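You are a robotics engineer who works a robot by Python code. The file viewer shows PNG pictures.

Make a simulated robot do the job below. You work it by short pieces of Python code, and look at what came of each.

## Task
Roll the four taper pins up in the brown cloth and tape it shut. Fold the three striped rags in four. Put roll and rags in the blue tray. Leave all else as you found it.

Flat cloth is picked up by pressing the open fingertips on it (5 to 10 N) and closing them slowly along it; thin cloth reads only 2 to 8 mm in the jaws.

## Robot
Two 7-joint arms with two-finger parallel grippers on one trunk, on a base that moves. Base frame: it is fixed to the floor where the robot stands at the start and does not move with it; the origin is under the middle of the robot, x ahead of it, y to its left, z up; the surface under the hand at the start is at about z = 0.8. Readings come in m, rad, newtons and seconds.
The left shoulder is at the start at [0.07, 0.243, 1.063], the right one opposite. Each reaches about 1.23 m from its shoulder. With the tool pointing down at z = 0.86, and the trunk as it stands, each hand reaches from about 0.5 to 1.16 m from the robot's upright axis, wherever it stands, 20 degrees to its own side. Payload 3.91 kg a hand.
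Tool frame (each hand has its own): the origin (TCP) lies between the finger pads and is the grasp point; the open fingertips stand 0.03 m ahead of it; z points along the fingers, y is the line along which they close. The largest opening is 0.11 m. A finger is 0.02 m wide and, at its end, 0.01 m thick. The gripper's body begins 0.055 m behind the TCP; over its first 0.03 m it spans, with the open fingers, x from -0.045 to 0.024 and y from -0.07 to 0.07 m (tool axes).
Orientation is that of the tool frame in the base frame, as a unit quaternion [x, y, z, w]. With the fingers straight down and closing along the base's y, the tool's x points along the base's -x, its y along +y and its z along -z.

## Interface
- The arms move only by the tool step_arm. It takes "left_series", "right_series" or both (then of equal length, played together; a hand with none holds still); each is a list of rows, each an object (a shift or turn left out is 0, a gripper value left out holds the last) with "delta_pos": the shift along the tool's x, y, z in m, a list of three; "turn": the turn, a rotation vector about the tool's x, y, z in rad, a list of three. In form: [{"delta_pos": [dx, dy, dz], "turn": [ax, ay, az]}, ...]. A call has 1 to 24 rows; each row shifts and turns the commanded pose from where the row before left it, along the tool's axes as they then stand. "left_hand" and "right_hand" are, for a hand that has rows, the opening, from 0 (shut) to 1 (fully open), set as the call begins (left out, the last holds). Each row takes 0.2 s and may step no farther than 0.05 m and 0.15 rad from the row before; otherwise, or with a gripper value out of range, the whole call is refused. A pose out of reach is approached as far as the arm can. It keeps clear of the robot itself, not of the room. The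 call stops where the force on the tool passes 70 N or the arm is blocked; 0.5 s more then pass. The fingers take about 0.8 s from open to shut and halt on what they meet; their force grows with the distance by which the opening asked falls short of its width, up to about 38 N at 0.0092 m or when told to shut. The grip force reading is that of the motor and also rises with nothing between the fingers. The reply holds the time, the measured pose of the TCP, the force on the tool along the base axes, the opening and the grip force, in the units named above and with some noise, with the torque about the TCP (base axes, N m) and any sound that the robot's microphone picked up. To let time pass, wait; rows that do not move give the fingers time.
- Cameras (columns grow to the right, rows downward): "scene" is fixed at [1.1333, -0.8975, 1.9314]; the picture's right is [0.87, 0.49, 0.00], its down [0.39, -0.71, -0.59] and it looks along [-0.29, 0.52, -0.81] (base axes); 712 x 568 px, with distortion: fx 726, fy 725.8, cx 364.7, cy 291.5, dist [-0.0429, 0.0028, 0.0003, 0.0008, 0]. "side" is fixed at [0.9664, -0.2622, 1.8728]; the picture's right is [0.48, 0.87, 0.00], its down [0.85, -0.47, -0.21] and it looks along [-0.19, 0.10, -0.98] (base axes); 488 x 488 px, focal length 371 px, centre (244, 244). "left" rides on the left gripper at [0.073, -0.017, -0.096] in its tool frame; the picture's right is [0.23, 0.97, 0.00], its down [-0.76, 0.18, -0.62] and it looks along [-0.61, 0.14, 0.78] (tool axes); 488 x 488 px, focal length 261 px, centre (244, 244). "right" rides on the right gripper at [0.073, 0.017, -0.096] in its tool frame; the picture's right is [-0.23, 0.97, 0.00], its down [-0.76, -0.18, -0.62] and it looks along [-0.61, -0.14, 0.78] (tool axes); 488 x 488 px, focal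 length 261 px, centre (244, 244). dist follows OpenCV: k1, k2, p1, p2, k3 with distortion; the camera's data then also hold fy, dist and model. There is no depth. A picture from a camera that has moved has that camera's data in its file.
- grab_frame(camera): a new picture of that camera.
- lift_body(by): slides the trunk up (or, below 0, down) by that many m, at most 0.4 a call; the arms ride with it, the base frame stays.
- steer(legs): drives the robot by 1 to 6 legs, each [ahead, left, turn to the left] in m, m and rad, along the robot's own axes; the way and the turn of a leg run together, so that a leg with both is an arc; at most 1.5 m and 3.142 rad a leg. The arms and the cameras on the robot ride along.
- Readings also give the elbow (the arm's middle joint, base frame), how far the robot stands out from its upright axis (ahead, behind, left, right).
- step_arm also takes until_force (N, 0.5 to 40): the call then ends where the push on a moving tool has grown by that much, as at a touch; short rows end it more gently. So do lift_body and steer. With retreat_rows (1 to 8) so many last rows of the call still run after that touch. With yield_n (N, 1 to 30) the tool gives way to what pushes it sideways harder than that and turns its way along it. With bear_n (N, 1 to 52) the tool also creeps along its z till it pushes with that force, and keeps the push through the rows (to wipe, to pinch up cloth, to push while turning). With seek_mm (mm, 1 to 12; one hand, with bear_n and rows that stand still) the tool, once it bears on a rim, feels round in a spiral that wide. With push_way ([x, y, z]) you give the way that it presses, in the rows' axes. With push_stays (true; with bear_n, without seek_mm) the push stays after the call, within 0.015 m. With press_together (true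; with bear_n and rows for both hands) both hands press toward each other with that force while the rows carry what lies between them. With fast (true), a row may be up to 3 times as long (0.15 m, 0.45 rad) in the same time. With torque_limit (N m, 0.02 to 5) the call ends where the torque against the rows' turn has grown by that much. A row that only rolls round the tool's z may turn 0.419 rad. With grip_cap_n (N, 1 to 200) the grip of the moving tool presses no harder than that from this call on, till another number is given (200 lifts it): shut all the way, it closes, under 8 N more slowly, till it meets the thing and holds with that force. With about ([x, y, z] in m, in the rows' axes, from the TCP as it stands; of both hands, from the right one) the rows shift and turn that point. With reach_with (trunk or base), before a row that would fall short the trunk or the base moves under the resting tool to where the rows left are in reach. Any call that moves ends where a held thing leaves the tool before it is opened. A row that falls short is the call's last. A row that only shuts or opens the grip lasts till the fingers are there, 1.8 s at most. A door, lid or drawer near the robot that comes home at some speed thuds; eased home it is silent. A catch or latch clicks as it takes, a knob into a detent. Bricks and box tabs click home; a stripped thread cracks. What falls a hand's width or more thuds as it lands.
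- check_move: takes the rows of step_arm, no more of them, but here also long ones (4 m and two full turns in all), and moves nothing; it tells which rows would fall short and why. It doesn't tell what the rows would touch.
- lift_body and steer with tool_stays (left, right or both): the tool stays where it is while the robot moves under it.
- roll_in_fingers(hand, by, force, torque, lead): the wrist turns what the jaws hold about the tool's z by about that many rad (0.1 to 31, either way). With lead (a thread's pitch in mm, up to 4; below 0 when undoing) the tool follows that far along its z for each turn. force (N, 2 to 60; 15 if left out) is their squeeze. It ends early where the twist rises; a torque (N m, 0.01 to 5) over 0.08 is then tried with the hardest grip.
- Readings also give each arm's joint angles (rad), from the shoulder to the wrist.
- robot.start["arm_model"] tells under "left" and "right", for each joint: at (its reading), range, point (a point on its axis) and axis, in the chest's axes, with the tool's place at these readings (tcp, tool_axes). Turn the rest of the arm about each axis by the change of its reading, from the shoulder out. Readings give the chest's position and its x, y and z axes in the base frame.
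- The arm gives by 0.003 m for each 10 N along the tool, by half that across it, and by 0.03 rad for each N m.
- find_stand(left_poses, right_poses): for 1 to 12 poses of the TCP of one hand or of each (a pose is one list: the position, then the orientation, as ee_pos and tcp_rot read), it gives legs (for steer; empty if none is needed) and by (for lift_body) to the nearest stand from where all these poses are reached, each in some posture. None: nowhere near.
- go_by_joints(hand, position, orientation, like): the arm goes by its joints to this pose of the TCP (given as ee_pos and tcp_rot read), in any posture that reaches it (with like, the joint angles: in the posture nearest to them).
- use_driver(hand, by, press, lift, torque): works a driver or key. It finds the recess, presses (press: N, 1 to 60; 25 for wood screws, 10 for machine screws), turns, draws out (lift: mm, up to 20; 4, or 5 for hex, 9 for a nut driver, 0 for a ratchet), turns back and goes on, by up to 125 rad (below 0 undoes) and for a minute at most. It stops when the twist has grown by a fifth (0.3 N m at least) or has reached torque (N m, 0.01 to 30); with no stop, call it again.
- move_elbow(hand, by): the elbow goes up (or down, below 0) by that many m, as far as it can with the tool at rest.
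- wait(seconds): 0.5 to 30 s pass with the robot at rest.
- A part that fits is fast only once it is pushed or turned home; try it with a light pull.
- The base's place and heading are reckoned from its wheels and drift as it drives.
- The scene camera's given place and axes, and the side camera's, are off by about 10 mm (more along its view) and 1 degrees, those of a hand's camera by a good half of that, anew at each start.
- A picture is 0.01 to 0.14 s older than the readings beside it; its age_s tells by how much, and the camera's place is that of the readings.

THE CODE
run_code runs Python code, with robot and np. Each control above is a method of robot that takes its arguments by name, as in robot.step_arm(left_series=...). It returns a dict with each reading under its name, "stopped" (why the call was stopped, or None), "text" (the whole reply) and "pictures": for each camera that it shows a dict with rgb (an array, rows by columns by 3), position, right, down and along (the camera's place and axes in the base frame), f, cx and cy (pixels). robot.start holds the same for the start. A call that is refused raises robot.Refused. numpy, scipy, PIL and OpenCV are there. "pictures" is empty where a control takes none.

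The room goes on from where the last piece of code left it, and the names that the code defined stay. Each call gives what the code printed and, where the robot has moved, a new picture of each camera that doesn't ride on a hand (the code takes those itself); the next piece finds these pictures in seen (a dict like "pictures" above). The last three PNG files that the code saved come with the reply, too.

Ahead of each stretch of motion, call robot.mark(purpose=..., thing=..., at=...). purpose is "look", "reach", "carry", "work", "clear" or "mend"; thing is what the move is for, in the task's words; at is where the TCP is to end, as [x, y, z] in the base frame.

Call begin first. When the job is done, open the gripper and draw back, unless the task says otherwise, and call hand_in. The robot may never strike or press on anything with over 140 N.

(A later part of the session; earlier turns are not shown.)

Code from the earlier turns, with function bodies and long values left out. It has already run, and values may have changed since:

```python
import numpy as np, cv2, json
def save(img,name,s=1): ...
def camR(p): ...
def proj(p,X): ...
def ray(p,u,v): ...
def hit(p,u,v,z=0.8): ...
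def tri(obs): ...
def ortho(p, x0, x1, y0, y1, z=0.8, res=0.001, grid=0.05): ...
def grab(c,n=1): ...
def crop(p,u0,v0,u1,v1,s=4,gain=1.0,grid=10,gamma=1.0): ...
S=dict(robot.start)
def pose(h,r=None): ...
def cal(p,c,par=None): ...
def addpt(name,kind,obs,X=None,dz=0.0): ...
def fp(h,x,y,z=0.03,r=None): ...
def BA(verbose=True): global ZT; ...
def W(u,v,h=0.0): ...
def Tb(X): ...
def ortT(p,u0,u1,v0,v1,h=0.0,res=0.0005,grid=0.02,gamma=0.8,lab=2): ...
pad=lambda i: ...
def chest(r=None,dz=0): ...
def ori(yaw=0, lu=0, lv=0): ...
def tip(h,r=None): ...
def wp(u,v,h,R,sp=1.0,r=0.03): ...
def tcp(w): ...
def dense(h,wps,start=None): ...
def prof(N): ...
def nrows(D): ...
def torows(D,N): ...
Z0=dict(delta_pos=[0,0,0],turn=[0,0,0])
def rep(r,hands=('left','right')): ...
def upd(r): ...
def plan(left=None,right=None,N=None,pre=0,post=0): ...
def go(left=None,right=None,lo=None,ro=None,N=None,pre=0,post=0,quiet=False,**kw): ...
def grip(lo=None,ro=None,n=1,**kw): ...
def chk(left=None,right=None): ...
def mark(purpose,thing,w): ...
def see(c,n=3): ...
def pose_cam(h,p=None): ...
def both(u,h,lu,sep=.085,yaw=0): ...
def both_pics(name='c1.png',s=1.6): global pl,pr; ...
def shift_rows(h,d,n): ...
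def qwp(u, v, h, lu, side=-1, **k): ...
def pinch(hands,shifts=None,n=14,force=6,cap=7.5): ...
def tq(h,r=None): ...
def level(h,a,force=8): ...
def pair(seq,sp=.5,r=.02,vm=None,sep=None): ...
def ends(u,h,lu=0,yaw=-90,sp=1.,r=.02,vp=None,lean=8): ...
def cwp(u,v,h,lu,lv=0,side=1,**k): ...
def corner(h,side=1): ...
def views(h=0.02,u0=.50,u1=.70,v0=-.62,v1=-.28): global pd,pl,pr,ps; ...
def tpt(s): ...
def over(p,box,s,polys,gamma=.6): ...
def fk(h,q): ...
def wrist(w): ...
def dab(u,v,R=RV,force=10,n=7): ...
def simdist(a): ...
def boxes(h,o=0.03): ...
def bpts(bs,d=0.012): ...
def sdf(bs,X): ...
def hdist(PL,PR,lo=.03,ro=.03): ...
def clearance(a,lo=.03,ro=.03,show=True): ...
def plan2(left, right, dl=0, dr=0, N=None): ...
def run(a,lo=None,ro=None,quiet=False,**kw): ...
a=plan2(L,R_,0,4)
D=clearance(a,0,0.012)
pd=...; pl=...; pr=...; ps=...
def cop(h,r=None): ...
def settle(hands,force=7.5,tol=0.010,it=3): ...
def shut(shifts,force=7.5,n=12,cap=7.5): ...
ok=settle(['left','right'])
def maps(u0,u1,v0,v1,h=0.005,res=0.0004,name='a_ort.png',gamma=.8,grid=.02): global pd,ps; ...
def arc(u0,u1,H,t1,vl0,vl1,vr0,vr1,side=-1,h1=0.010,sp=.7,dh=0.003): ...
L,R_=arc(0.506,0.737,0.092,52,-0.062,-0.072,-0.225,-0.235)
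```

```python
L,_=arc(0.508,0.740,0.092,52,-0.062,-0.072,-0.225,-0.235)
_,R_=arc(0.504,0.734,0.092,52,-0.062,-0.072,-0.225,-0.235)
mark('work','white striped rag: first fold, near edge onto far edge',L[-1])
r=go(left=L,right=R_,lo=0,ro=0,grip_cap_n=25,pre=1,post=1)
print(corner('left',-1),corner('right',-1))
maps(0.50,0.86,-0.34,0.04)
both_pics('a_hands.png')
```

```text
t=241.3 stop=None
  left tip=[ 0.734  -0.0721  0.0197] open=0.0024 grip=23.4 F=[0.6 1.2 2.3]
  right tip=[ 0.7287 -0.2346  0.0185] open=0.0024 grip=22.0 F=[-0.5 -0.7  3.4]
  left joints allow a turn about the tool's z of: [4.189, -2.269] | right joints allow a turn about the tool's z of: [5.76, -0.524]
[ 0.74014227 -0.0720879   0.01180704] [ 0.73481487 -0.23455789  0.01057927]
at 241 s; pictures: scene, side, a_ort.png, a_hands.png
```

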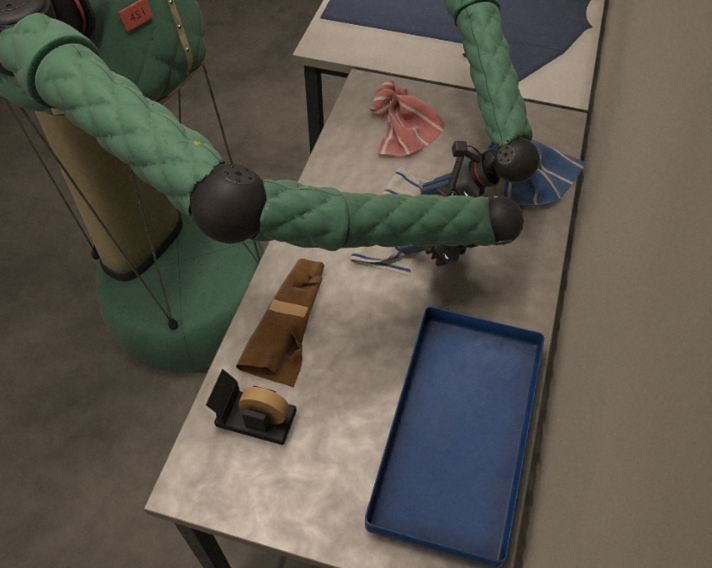

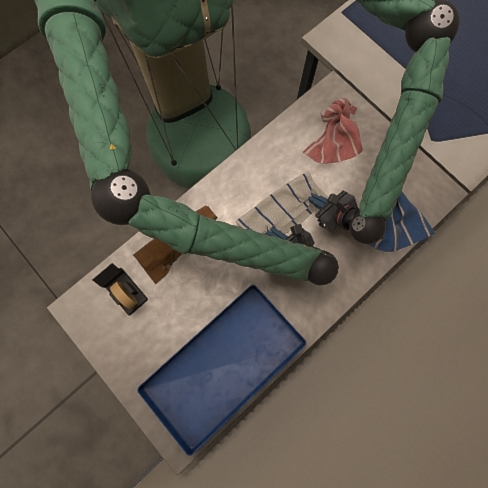

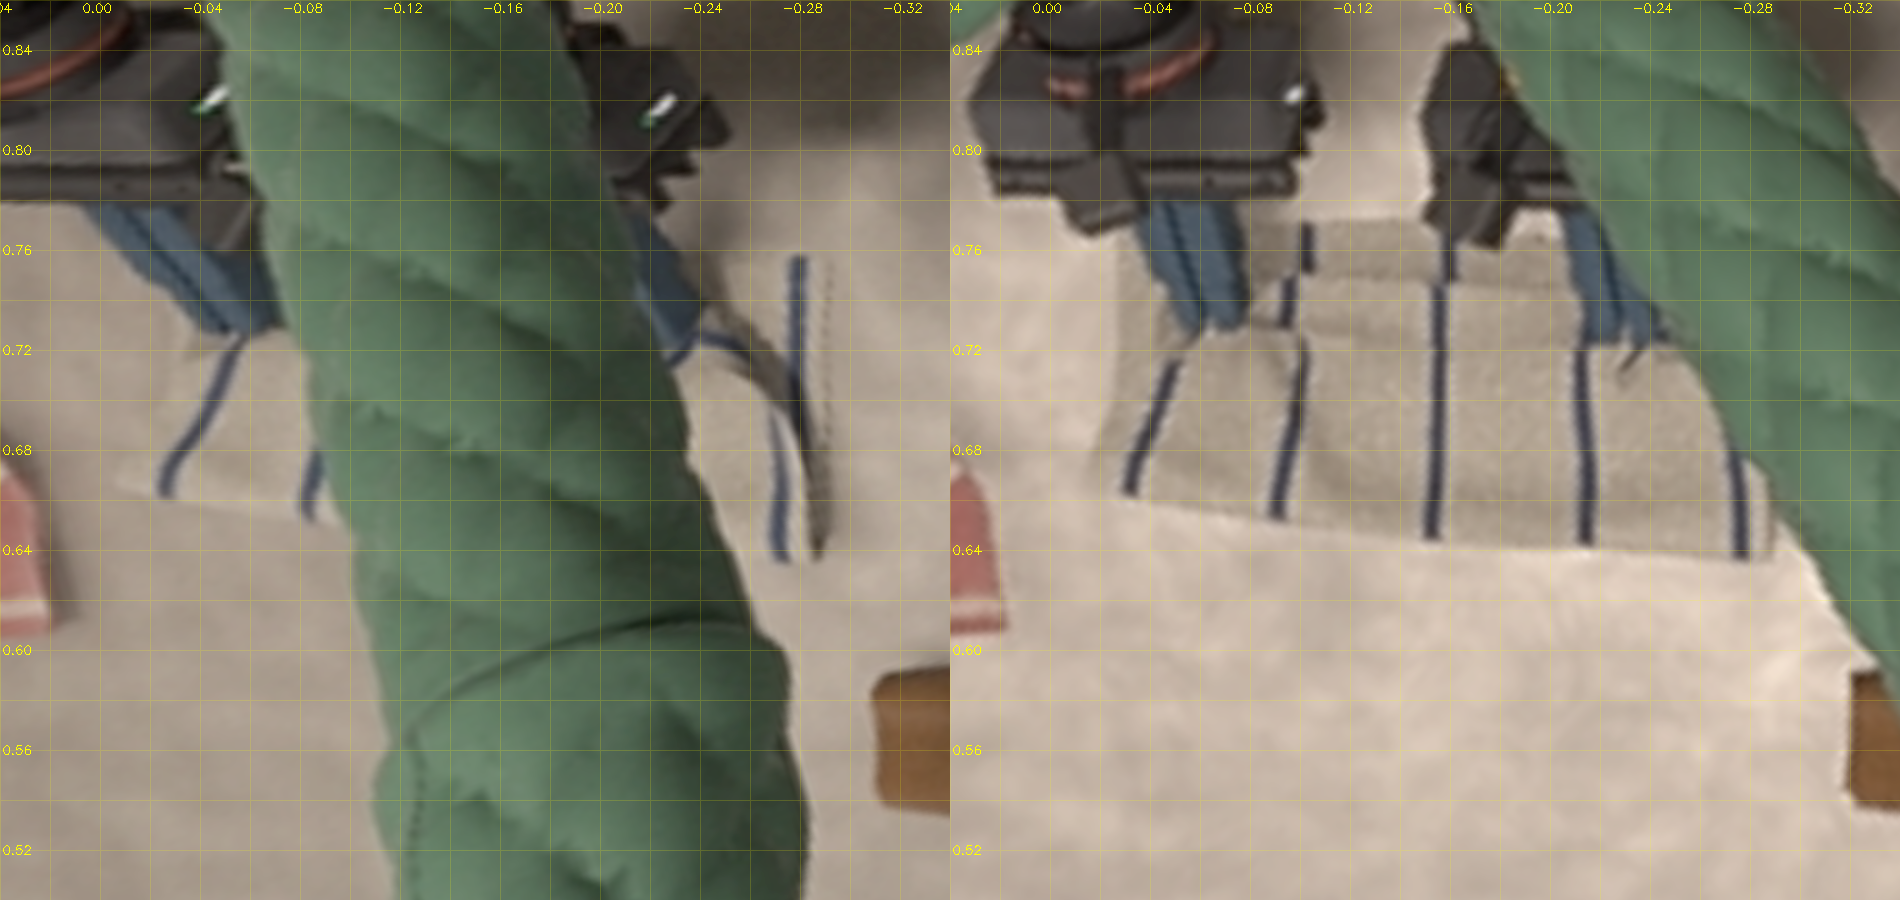

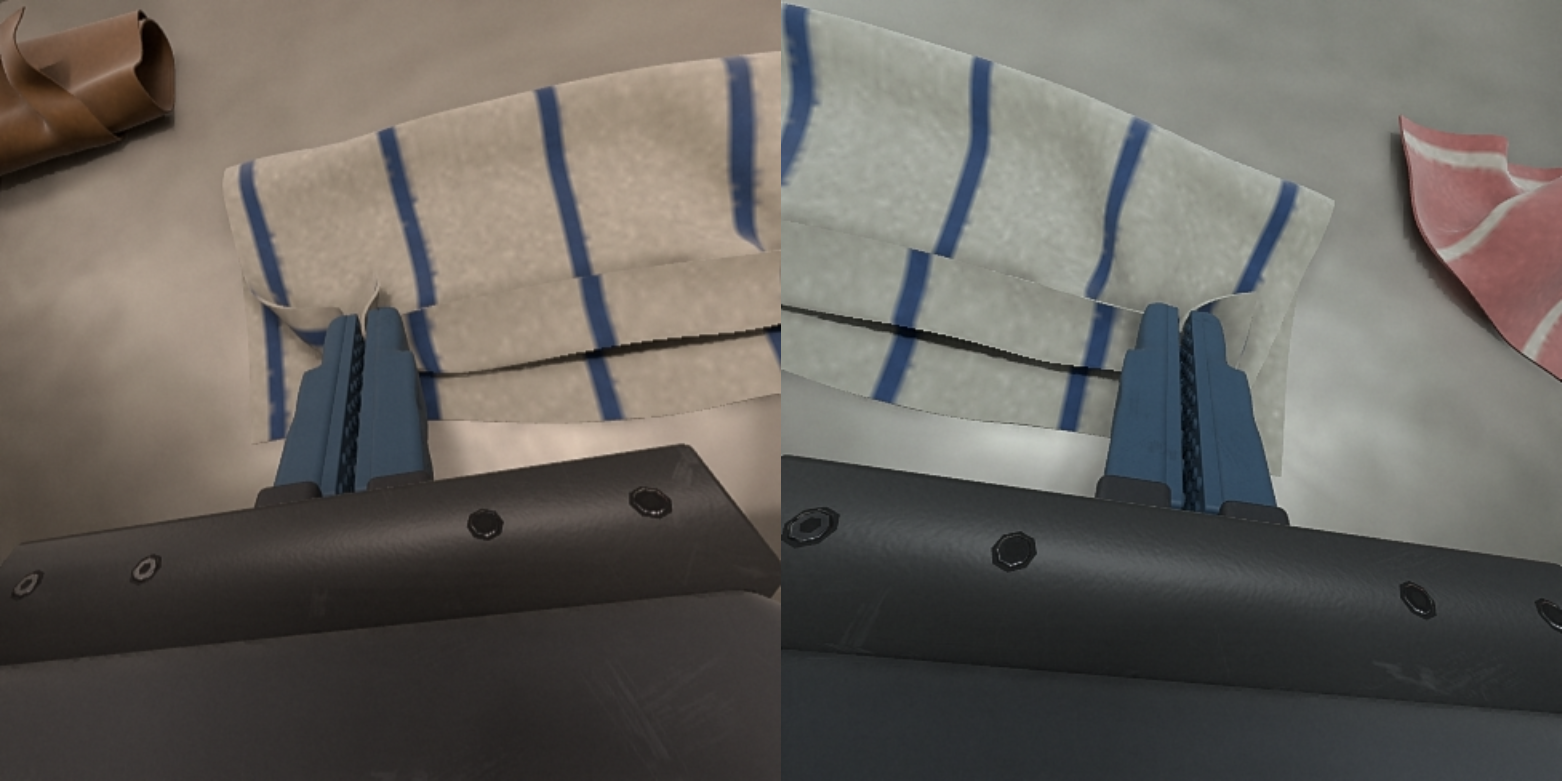

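```python
L=[cwp(0.765,-0.068,0.020,50,0,-1,sp=.4,r=.01),cwp(0.785,-0.062,0.065,35,0,-1,sp=.6)]
R_=[cwp(0.760,-0.239,0.020,50,0,-1,sp=.4,r=.01),cwp(0.780,-0.245,0.065,35,0,-1,sp=.6)]
mark('clear','white striped rag',L[-1])
grip(lo=0.022,ro=0.022)
both_pics('a_hands0.png')
r=go(left=L,right=R_,post=1)
maps(0.50,0.86,-0.34,0.04)
both_pics('a_hands.png')
```

```text
t=247.1 stop=None
  left tip=[ 0.7342 -0.0743  0.0184] open=0.0224 grip=0.1 F=[ 0.2  0.7 -0.6]
  right tip=[ 0.7285 -0.2358  0.018 ] open=0.0224 grip=0.0 F=[-0.4 -0.   0.3]
  left joints allow a turn about the tool's z of: [4.189, -2.269] | right joints allow a turn about the tool's z of: [5.76, -0.524]
t=248.8 stop=None
  left tip=[ 0.7764 -0.0615  0.0706] open=0.0224 grip=0.0 F=[-0.2  0.7  0.2]
  right tip=[ 0.7717 -0.2449  0.0703] open=0.0224 grip=0.0 F=[-0.9 -0.1  0.8]
  left joints allow a turn about the tool's z of: [4.189, -2.269] | right joints allow a turn about the tool's z of: [5.76, -0.524]
at 249 s; pictures: scene, side, a_hands0.png, a_ort.png, a_hands.png
```

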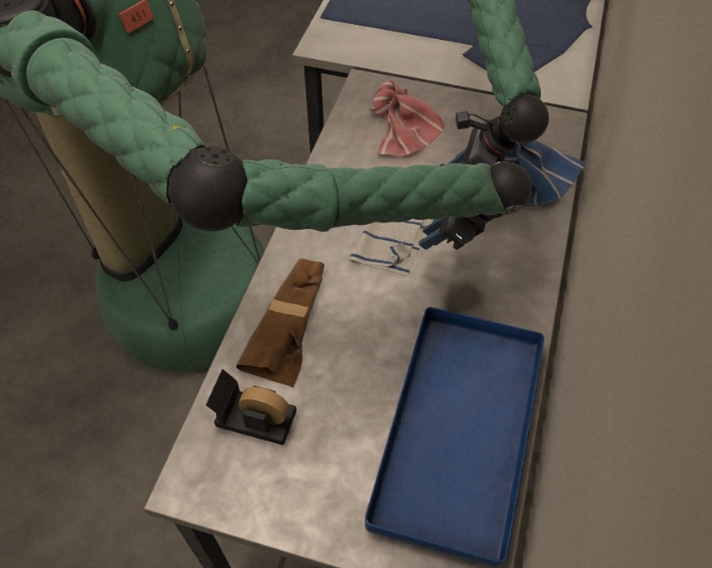

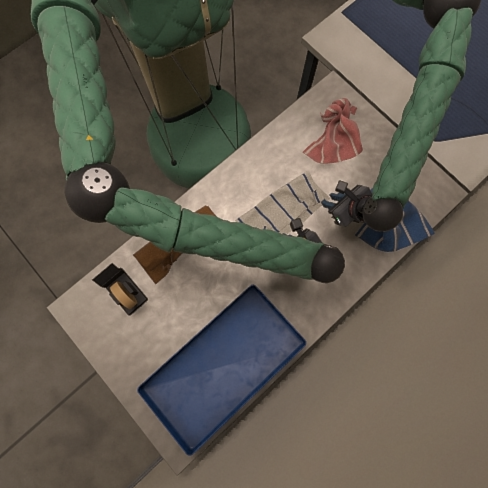

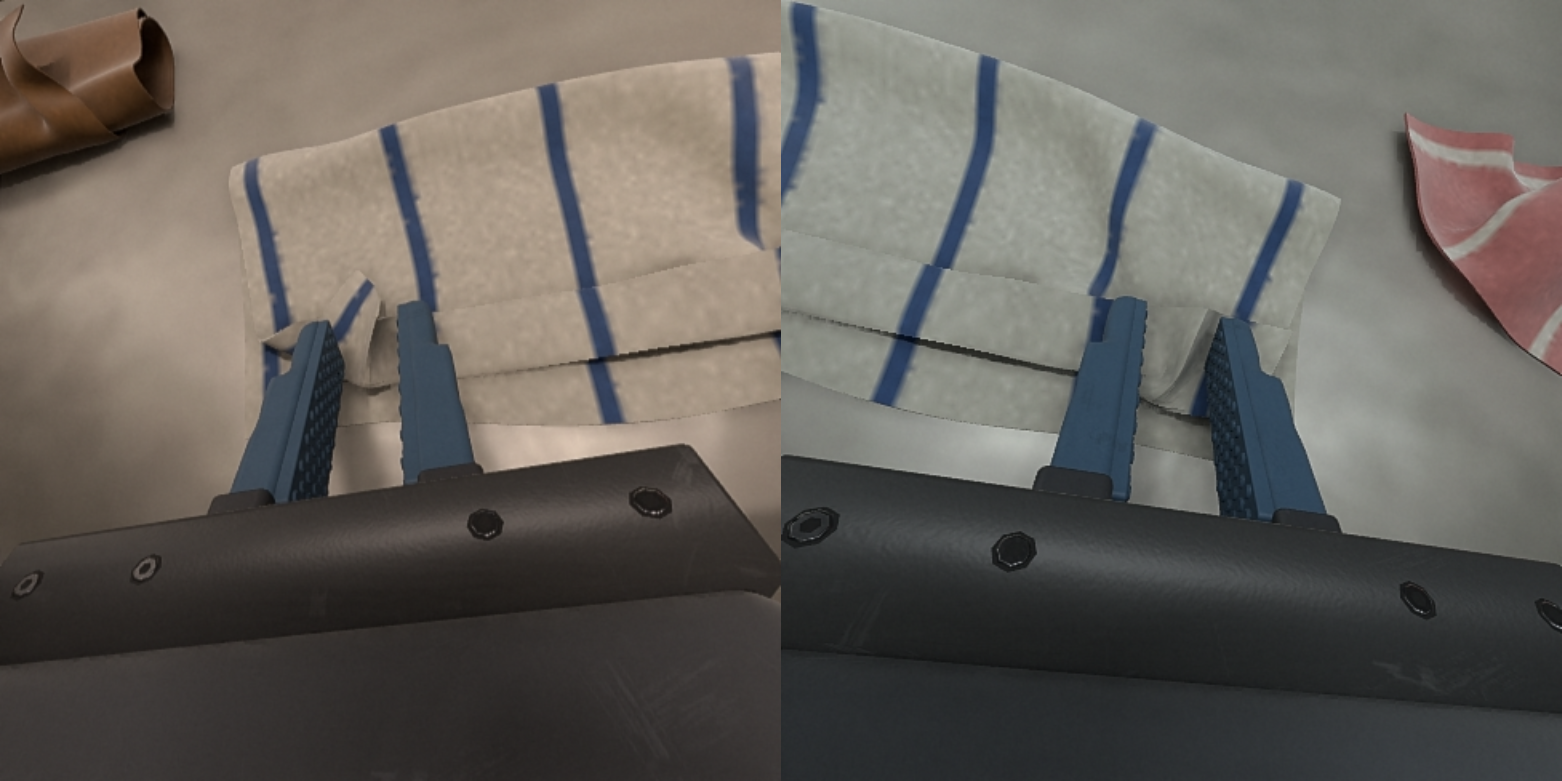

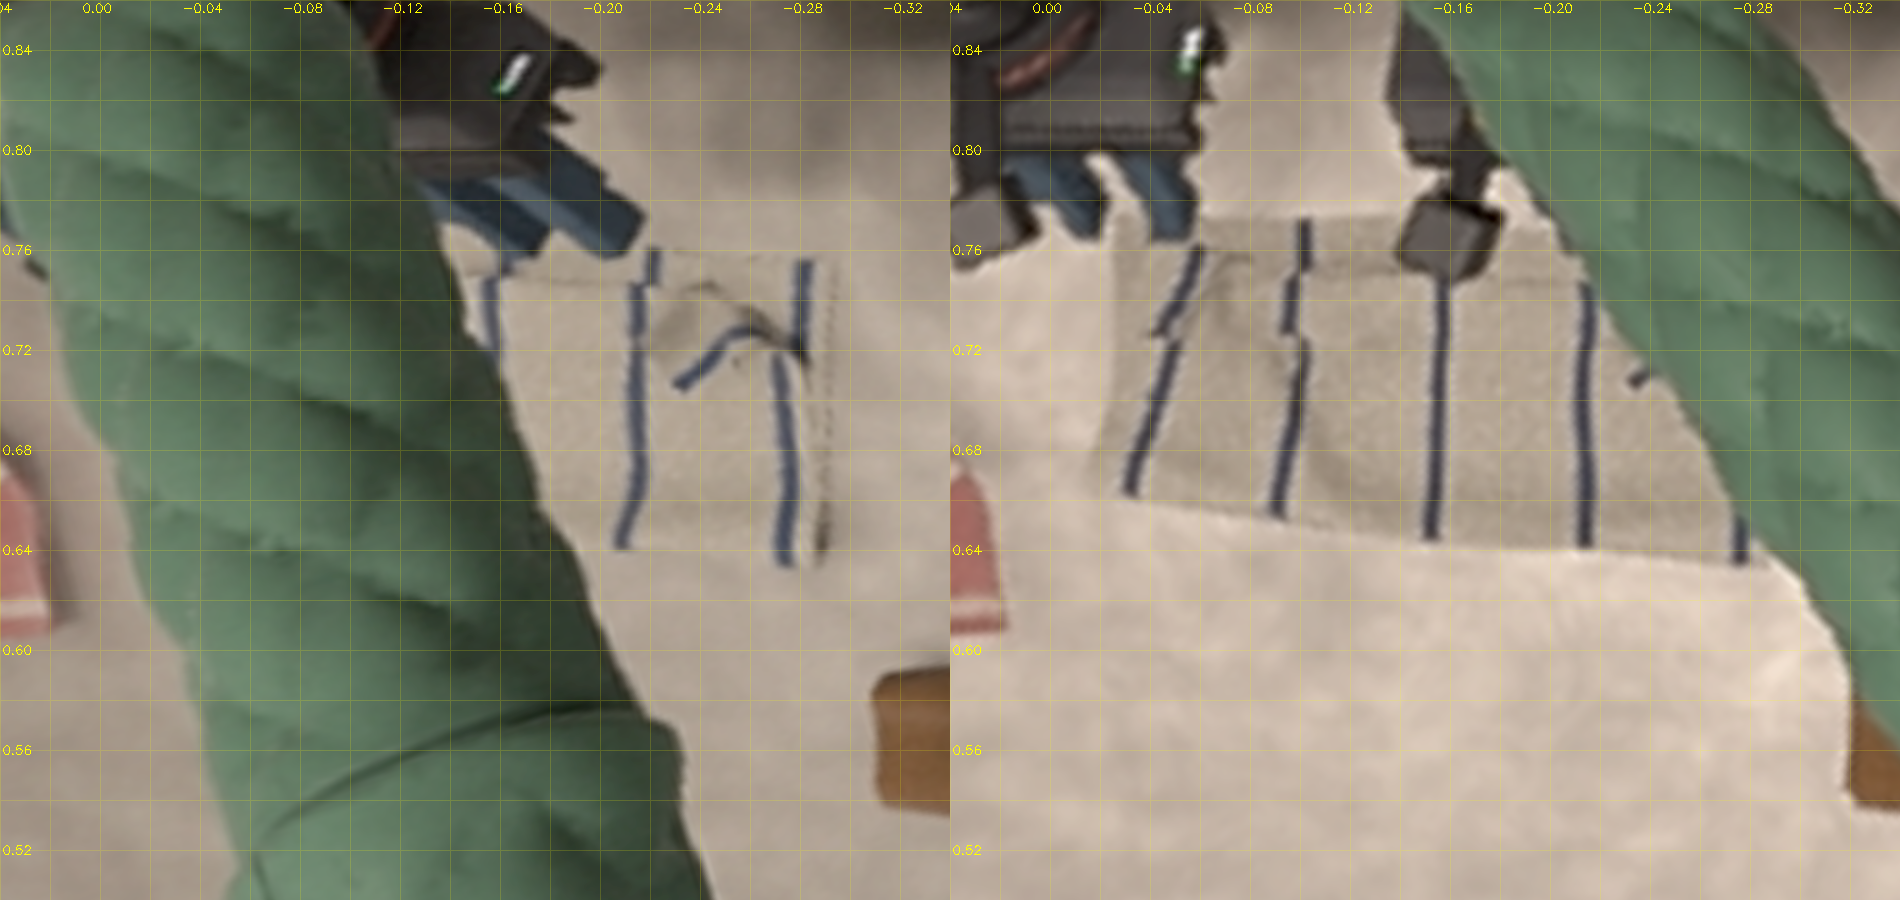

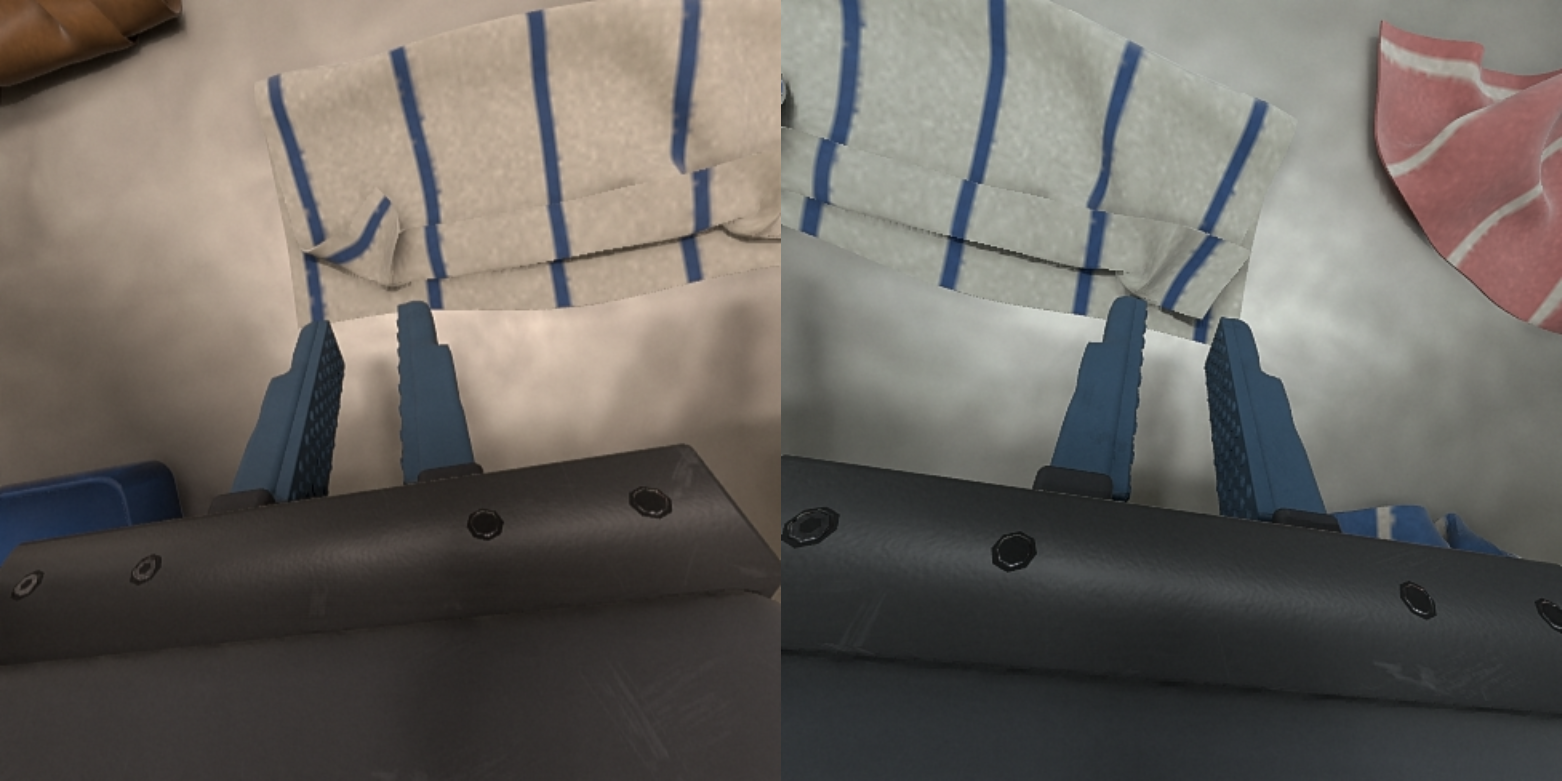

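```python
A=ortT(pl,0.62,0.80,-0.31,0.01,h=0.008,res=0.00022,grid=0.01,gamma=1.0); B=ortT(pr,0.62,0.80,-0.31,0.01,h=0.008,res=0.00022,grid=0.01,gamma=1.0)
save(np.vstack([A,B]),'a_ort.png',1)
print(Tb(pl['position']),Tb(pr['position']))
```

```text
[ 0.78814671 -0.0790553   0.20677507] [ 0.78454303 -0.22258855  0.21405213]
at 249 s; pictures: a_ort.png
```

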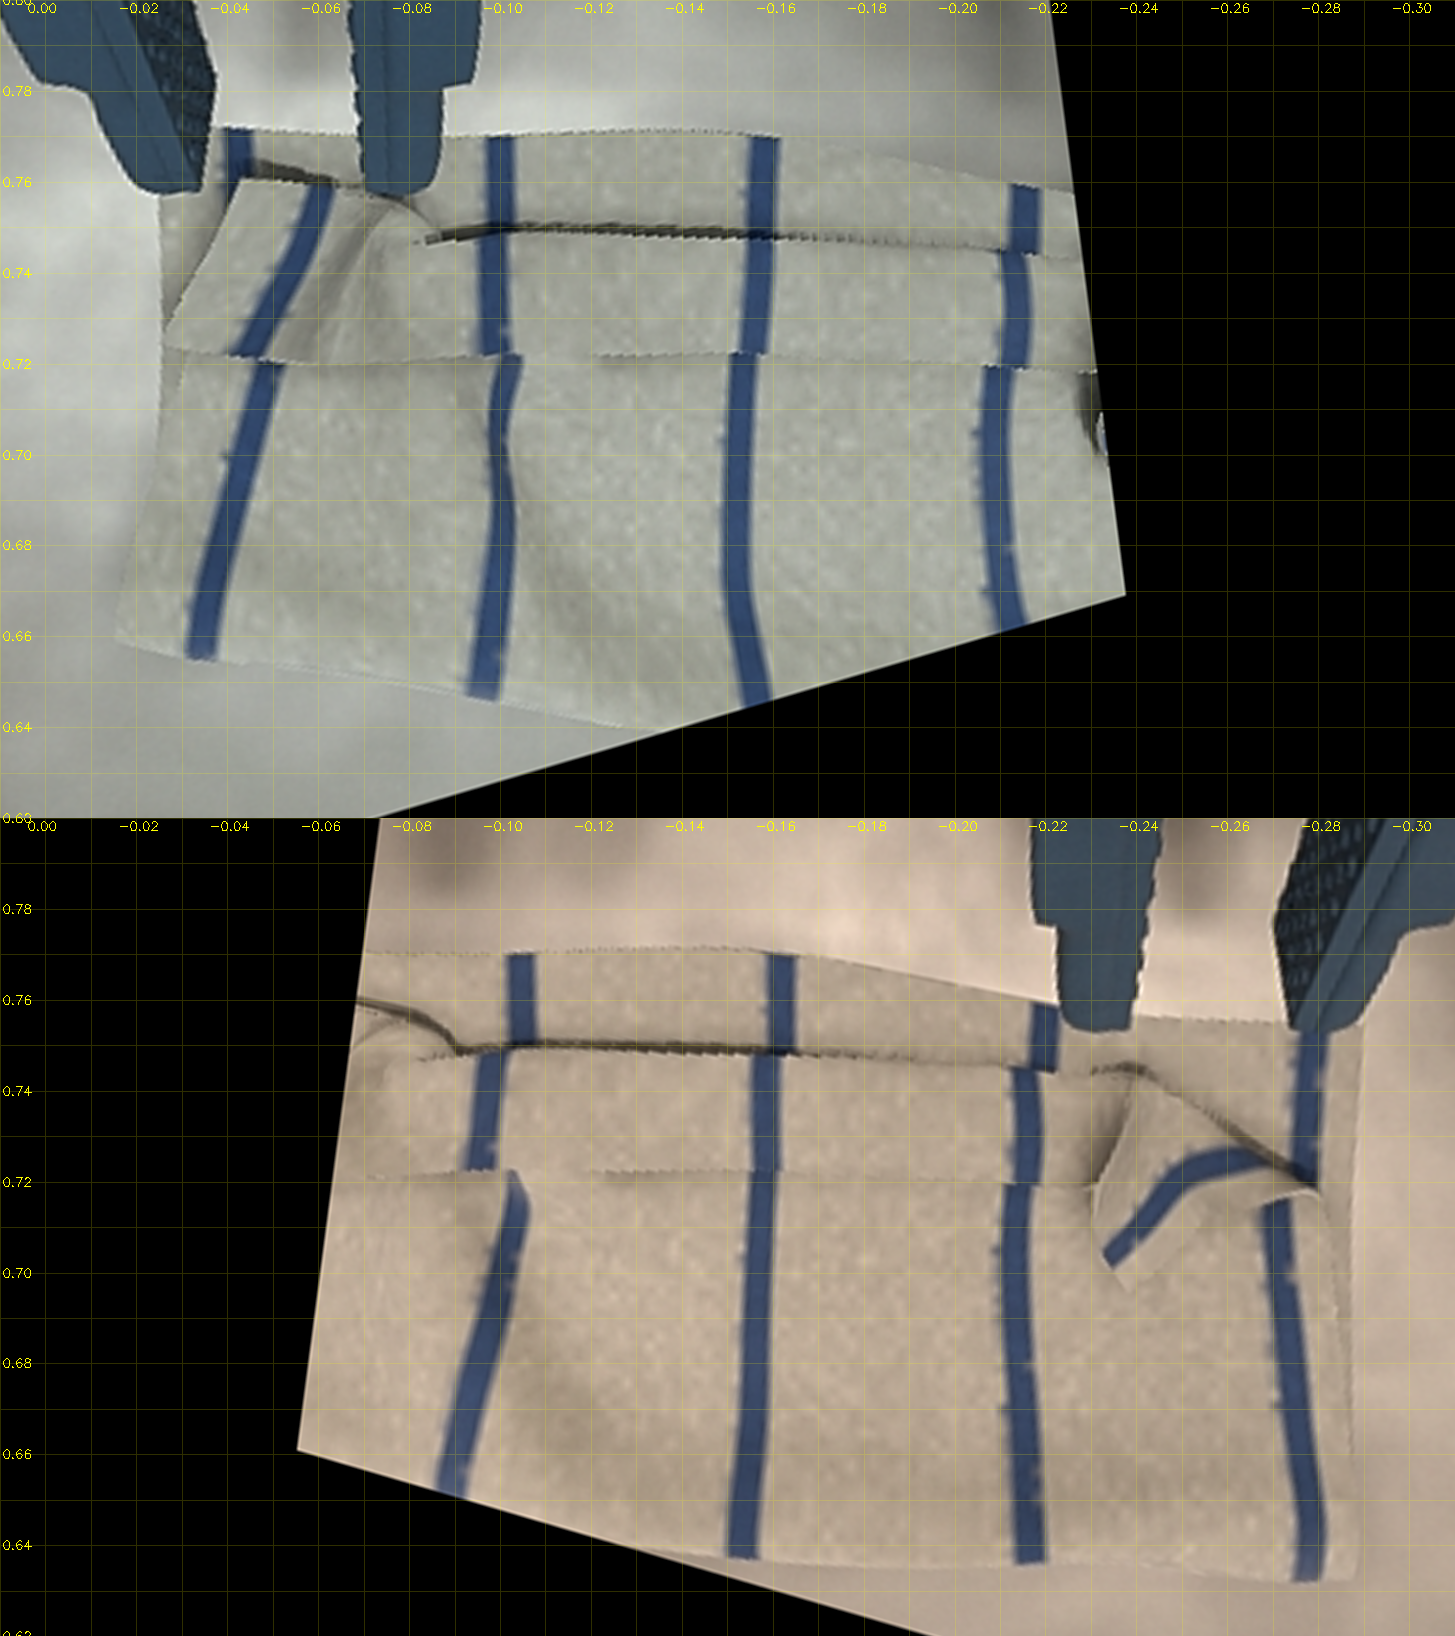

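```python
R0_=ori(0)
L=[wp(0.72,-0.060,0.05,ori(0,12)),wp(0.699,-0.060,0.022,R0_,sp=.6,r=.01),wp(0.700,-0.060,0.0075,R0_,sp=.3)]
R_=[wp(0.705,-0.225,0.05,ori(0,12)),wp(0.677,-0.216,0.022,R0_,sp=.6,r=.01),wp(0.678,-0.216,0.0070,R0_,sp=.3)]
mark('mend','white striped rag: turn out the hem',L[-1])
clearance(plan(L,R_))
r=go(left=L,right=R_,lo=0.03,ro=0.03,post=1)
L=[wp(0.715,-0.060,0.0075,R0_,sp=.2,r=.003),wp(0.730,-0.058,0.019,R0_,sp=.25,r=.005),wp(0.752,-0.056,0.021,R0_,sp=.3,r=.008),wp(0.785,-0.052,0.012,R0_,sp=.4,r=.008),wp(0.80,-0.052,0.045,R0_,sp=.5)]
R_=[wp(0.714,-0.225,0.0070,R0_,sp=.3,r=.003),wp(0.727,-0.231,0.017,R0_,sp=.25,r=.005),wp(0.746,-0.241,0.019,R0_,sp=.3,r=.008),wp(0.777,-0.257,0.011,R0_,sp=.4,r=.008),wp(0.79,-0.262,0.045,R0_,sp=.5)]
r=go(left=L,right=R_,post=1)
maps(0.50,0.86,-0.34,0.04)
both_pics('a_hands.png')
```

```text
hand gap mm [40 34 28 23 18 16 16] | body low [0.092 0.092] max u [0.946 0.939]
t=250.9 stop=None
  left tip=[ 0.6997 -0.0605  0.0078] open=0.0305 grip=0.1 F=[-0.2  0.5 -0.4]
  right tip=[ 0.6776 -0.2166  0.0068] open=0.0305 grip=0.0 F=[-1.  -0.4  0.1]
  left joints allow a turn about the tool's z of: [4.363, -1.396] | right joints allow a turn about the tool's z of: [5.061, -0.873]
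t=253.6 stop=None
  left tip=[ 0.8011 -0.0519  0.0444] open=0.0305 grip=0.1 F=[ 0.1  0.6 -0.3]
  right tip=[ 0.7904 -0.262   0.0444] open=0.0305 grip=0.0 F=[-0.6 -0.4  0.1]
  left joints allow a turn about the tool's z of: [4.189, -1.745] | right joints allow a turn about the tool's z of: [5.411, -0.698]
at 254 s; pictures: scene, side, a_ort.png, a_hands.png
```

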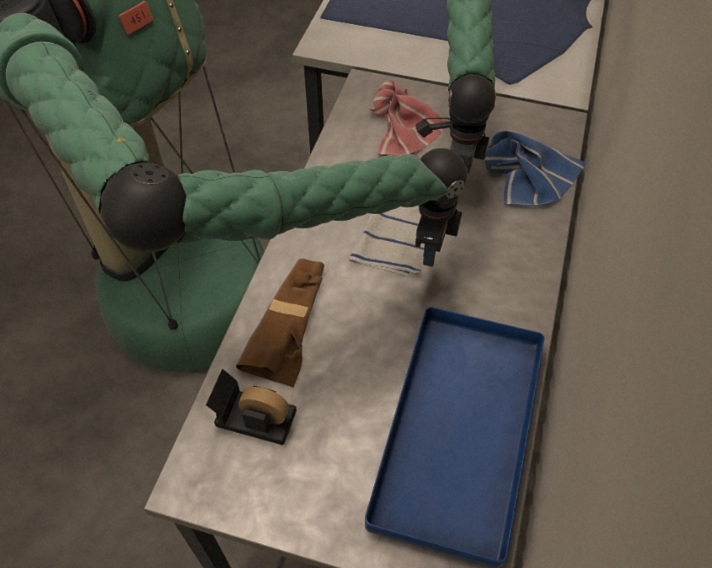

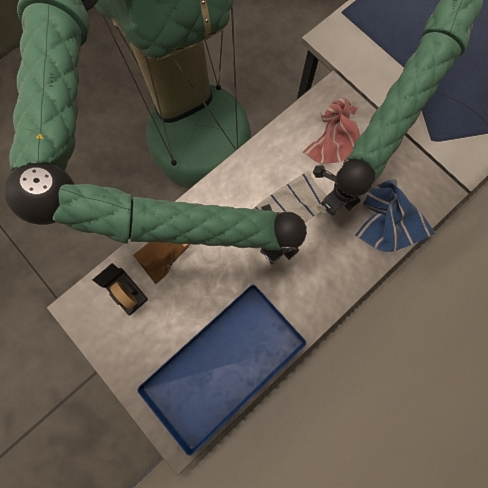

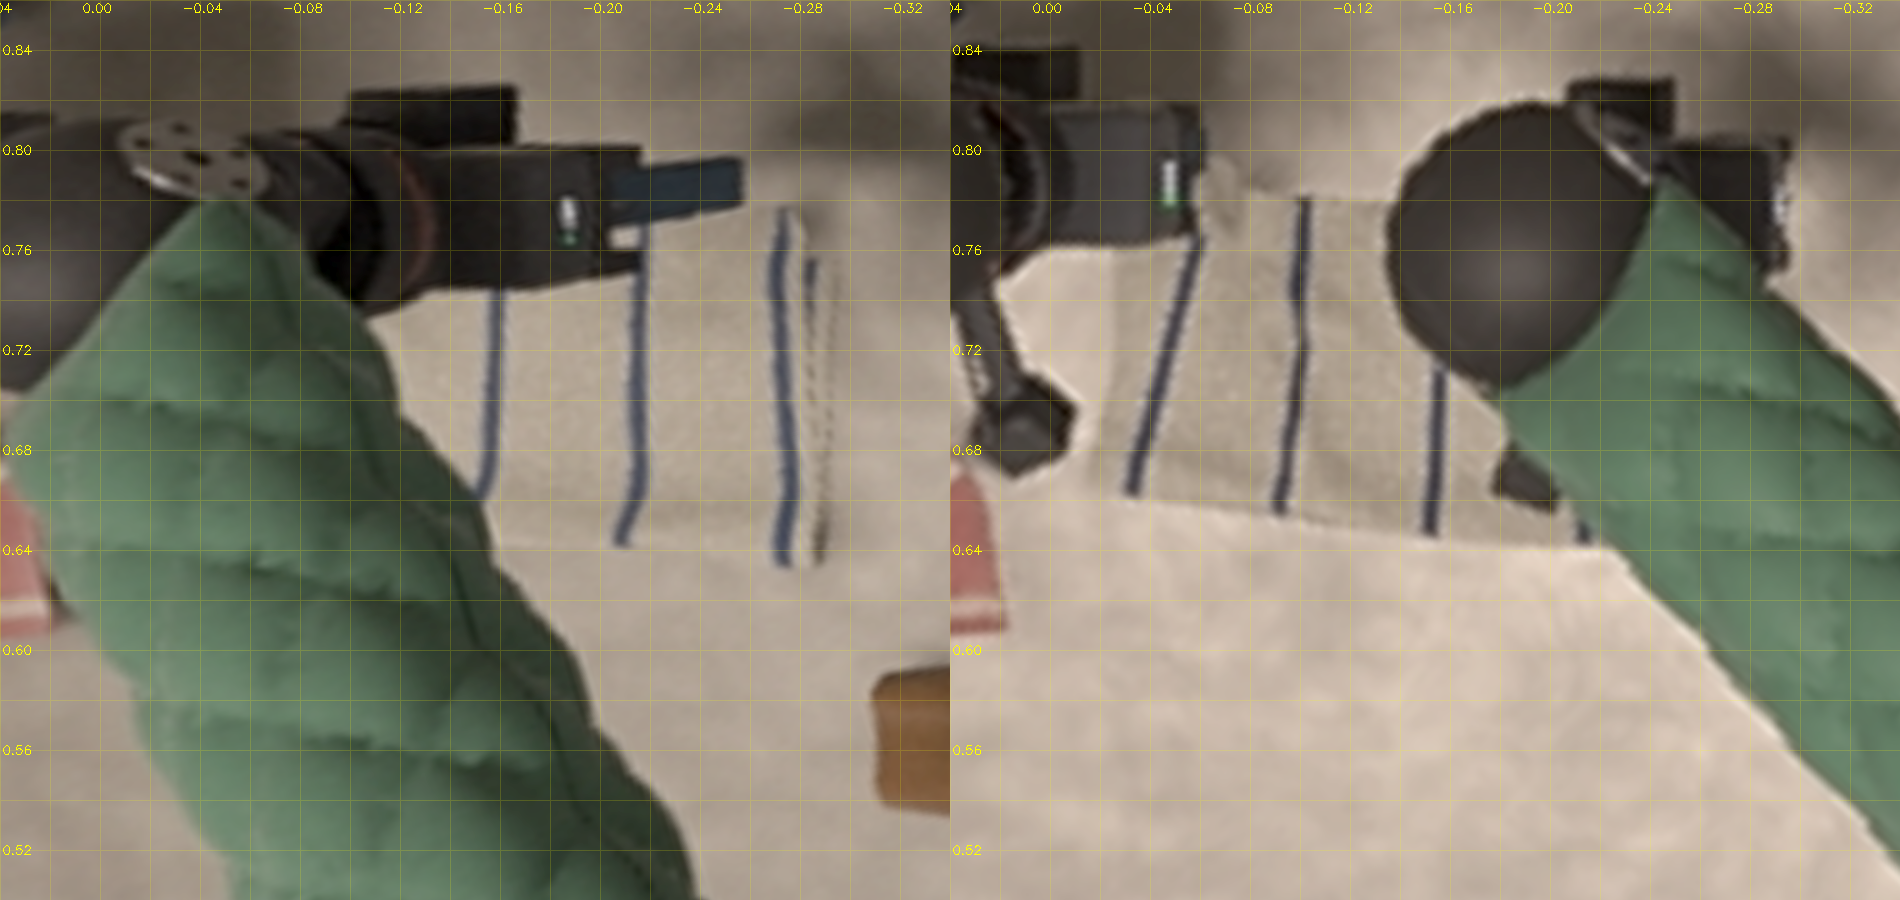

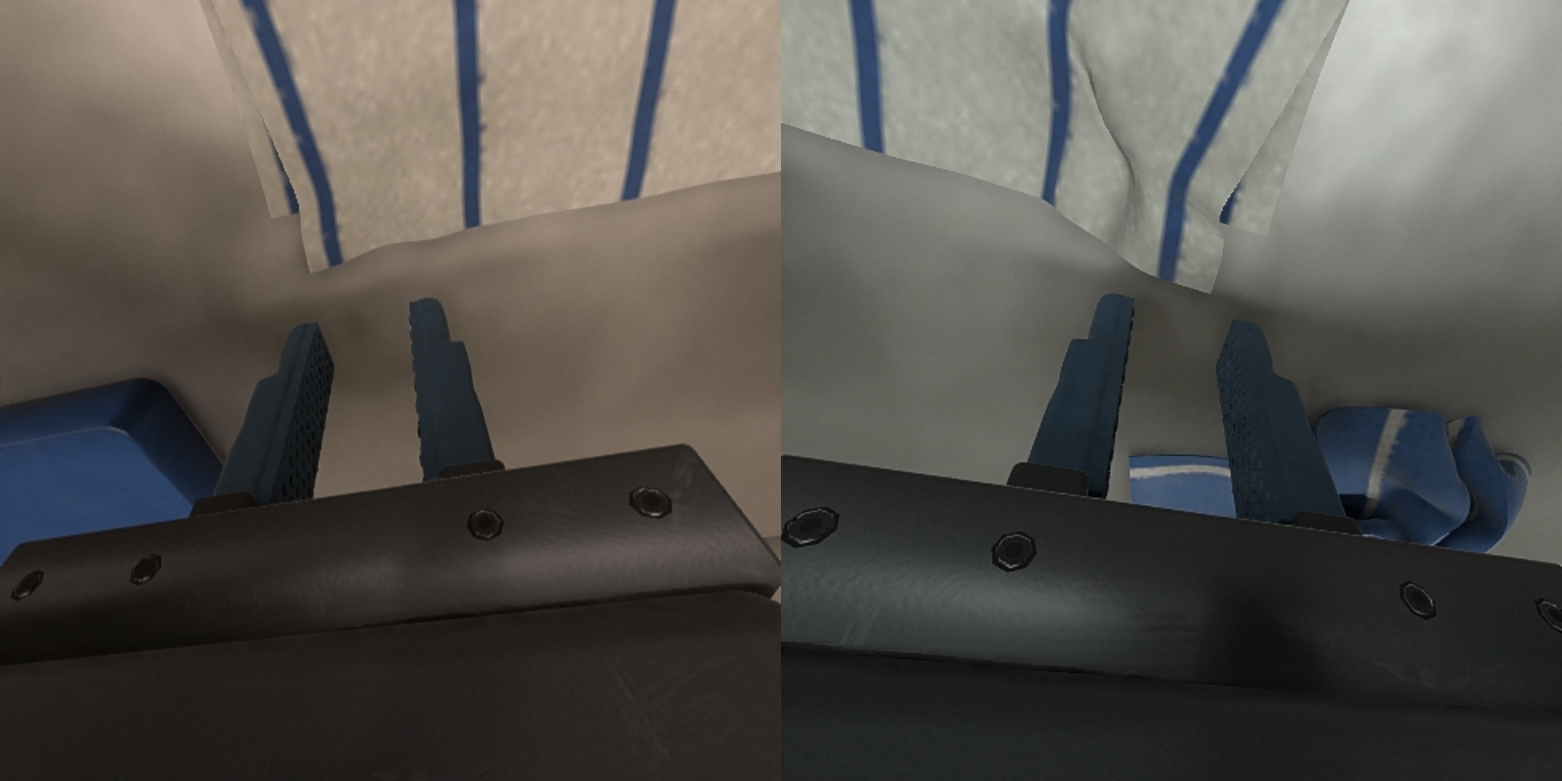

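```python
for tn,tf in [(-8,12),(-9,14),(-10,15),(-6,18),(-12,16)]:
    wl=wp(0.656,-0.149,0.008,ori(0,tn)); wr=wp(0.756,-0.154,0.008,ori(0,tf))
    print(tn,tf,round(hdist((tcp(wl),wl['R']),(tcp(wr),wr['R']),.045,.045),4))
tn,tf=-10,15
L=[wp(0.70,-0.045,0.06,ori(0,-5)),wp(0.648,-0.10,0.06,ori(0,tn)),wp(0.651,-0.149,0.035,ori(0,tn),sp=.6)]
R_=[wp(0.785,-0.24,0.06,ori(0,8)),wp(0.772,-0.19,0.06,ori(0,tf)),wp(0.763,-0.154,0.035,ori(0,tf),sp=.6)]
clearance(plan(L,R_),.045,.045); chk(left=L,right=R_)
print(S['left_elbow'],Tb(np.array(S['left_elbow'])),Tb(np.array(S['right_elbow'])))
```

```text
-8 12 -0.007
-9 14 0.0001
-10 15 0.0048
-6 18 0.0033
-12 16 0.0117
hand gap mm [64 51 45 10 22 19 17] | body low [0.115 0.105] max u [0.822 0.887]
every row is in reach
[0.527, 0.532, 1.221] [0.63246821 0.40092014 0.42411593] [ 0.43645168 -0.5893114   0.43211593]
at 254 s; pictures: scene, side
```

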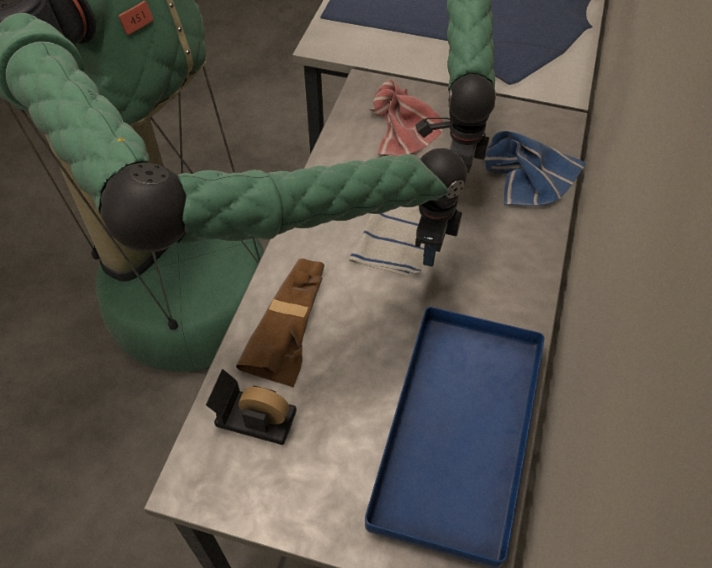

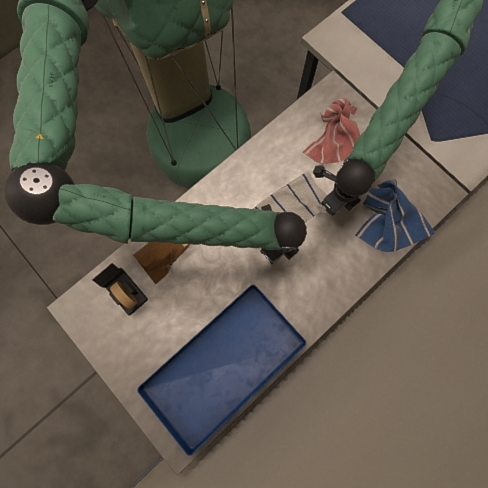

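```python
tn,tf=-3,3
L=[wp(0.72,-0.04,0.06,ori(0,-2),sp=.5),wp(0.648,-0.08,0.06,ori(0,tn),sp=.4),wp(0.647,-0.149,0.035,ori(0,tn),sp=.4)]
R_=[wp(0.79,-0.25,0.06,ori(-70,2)),wp(0.782,-0.21,0.06,ori(-140,tf)),wp(0.767,-0.154,0.035,ori(-180,tf),sp=.6)]
a=plan(L,R_); D=clearance(a,.045,.045); c_=chk(left=L,right=R_)['text']
if D.min()>0.012 and 'every row' in c_:
    mark('reach','white striped rag: middles of the long edges',L[-1])
    r=run(a,lo=0.044,ro=0.044)
    pr=see('right'); pl=see('left')
    A=ortT(pl,0.62,0.80,-0.26,-0.04,h=0.006,res=0.00025,grid=0.01,gamma=.9); B=ortT(pr,0.62,0.80,-0.26,-0.04,h=0.006,res=0.00025,grid=0.01,gamma=.9)
    save(np.hstack([A,B]),'a_ort.png',1)
```

```text
hand gap mm [67 66 64 60 49 41 33 28 31 32 46 66 57 47 44 44 38 25 20 22 26 30 36 39] | body low [0.119 0.119] max u [0.842 0.896]
every row is in reach
t=258.9 stop=None
  left tip=[ 0.6462 -0.1489  0.0352] open=0.0446 grip=0.1 F=[ 0.3  0.8 -0.6]
  right tip=[ 0.7665 -0.1542  0.0359] open=0.0443 grip=0.1 F=[-0.7 -0.5  0.1]
  left joints allow a turn about the tool's z of: [4.712, -1.222] | right joints allow a turn about the tool's z of: [2.269, -3.84]
at 259 s; pictures: scene, side, a_ort.png
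```

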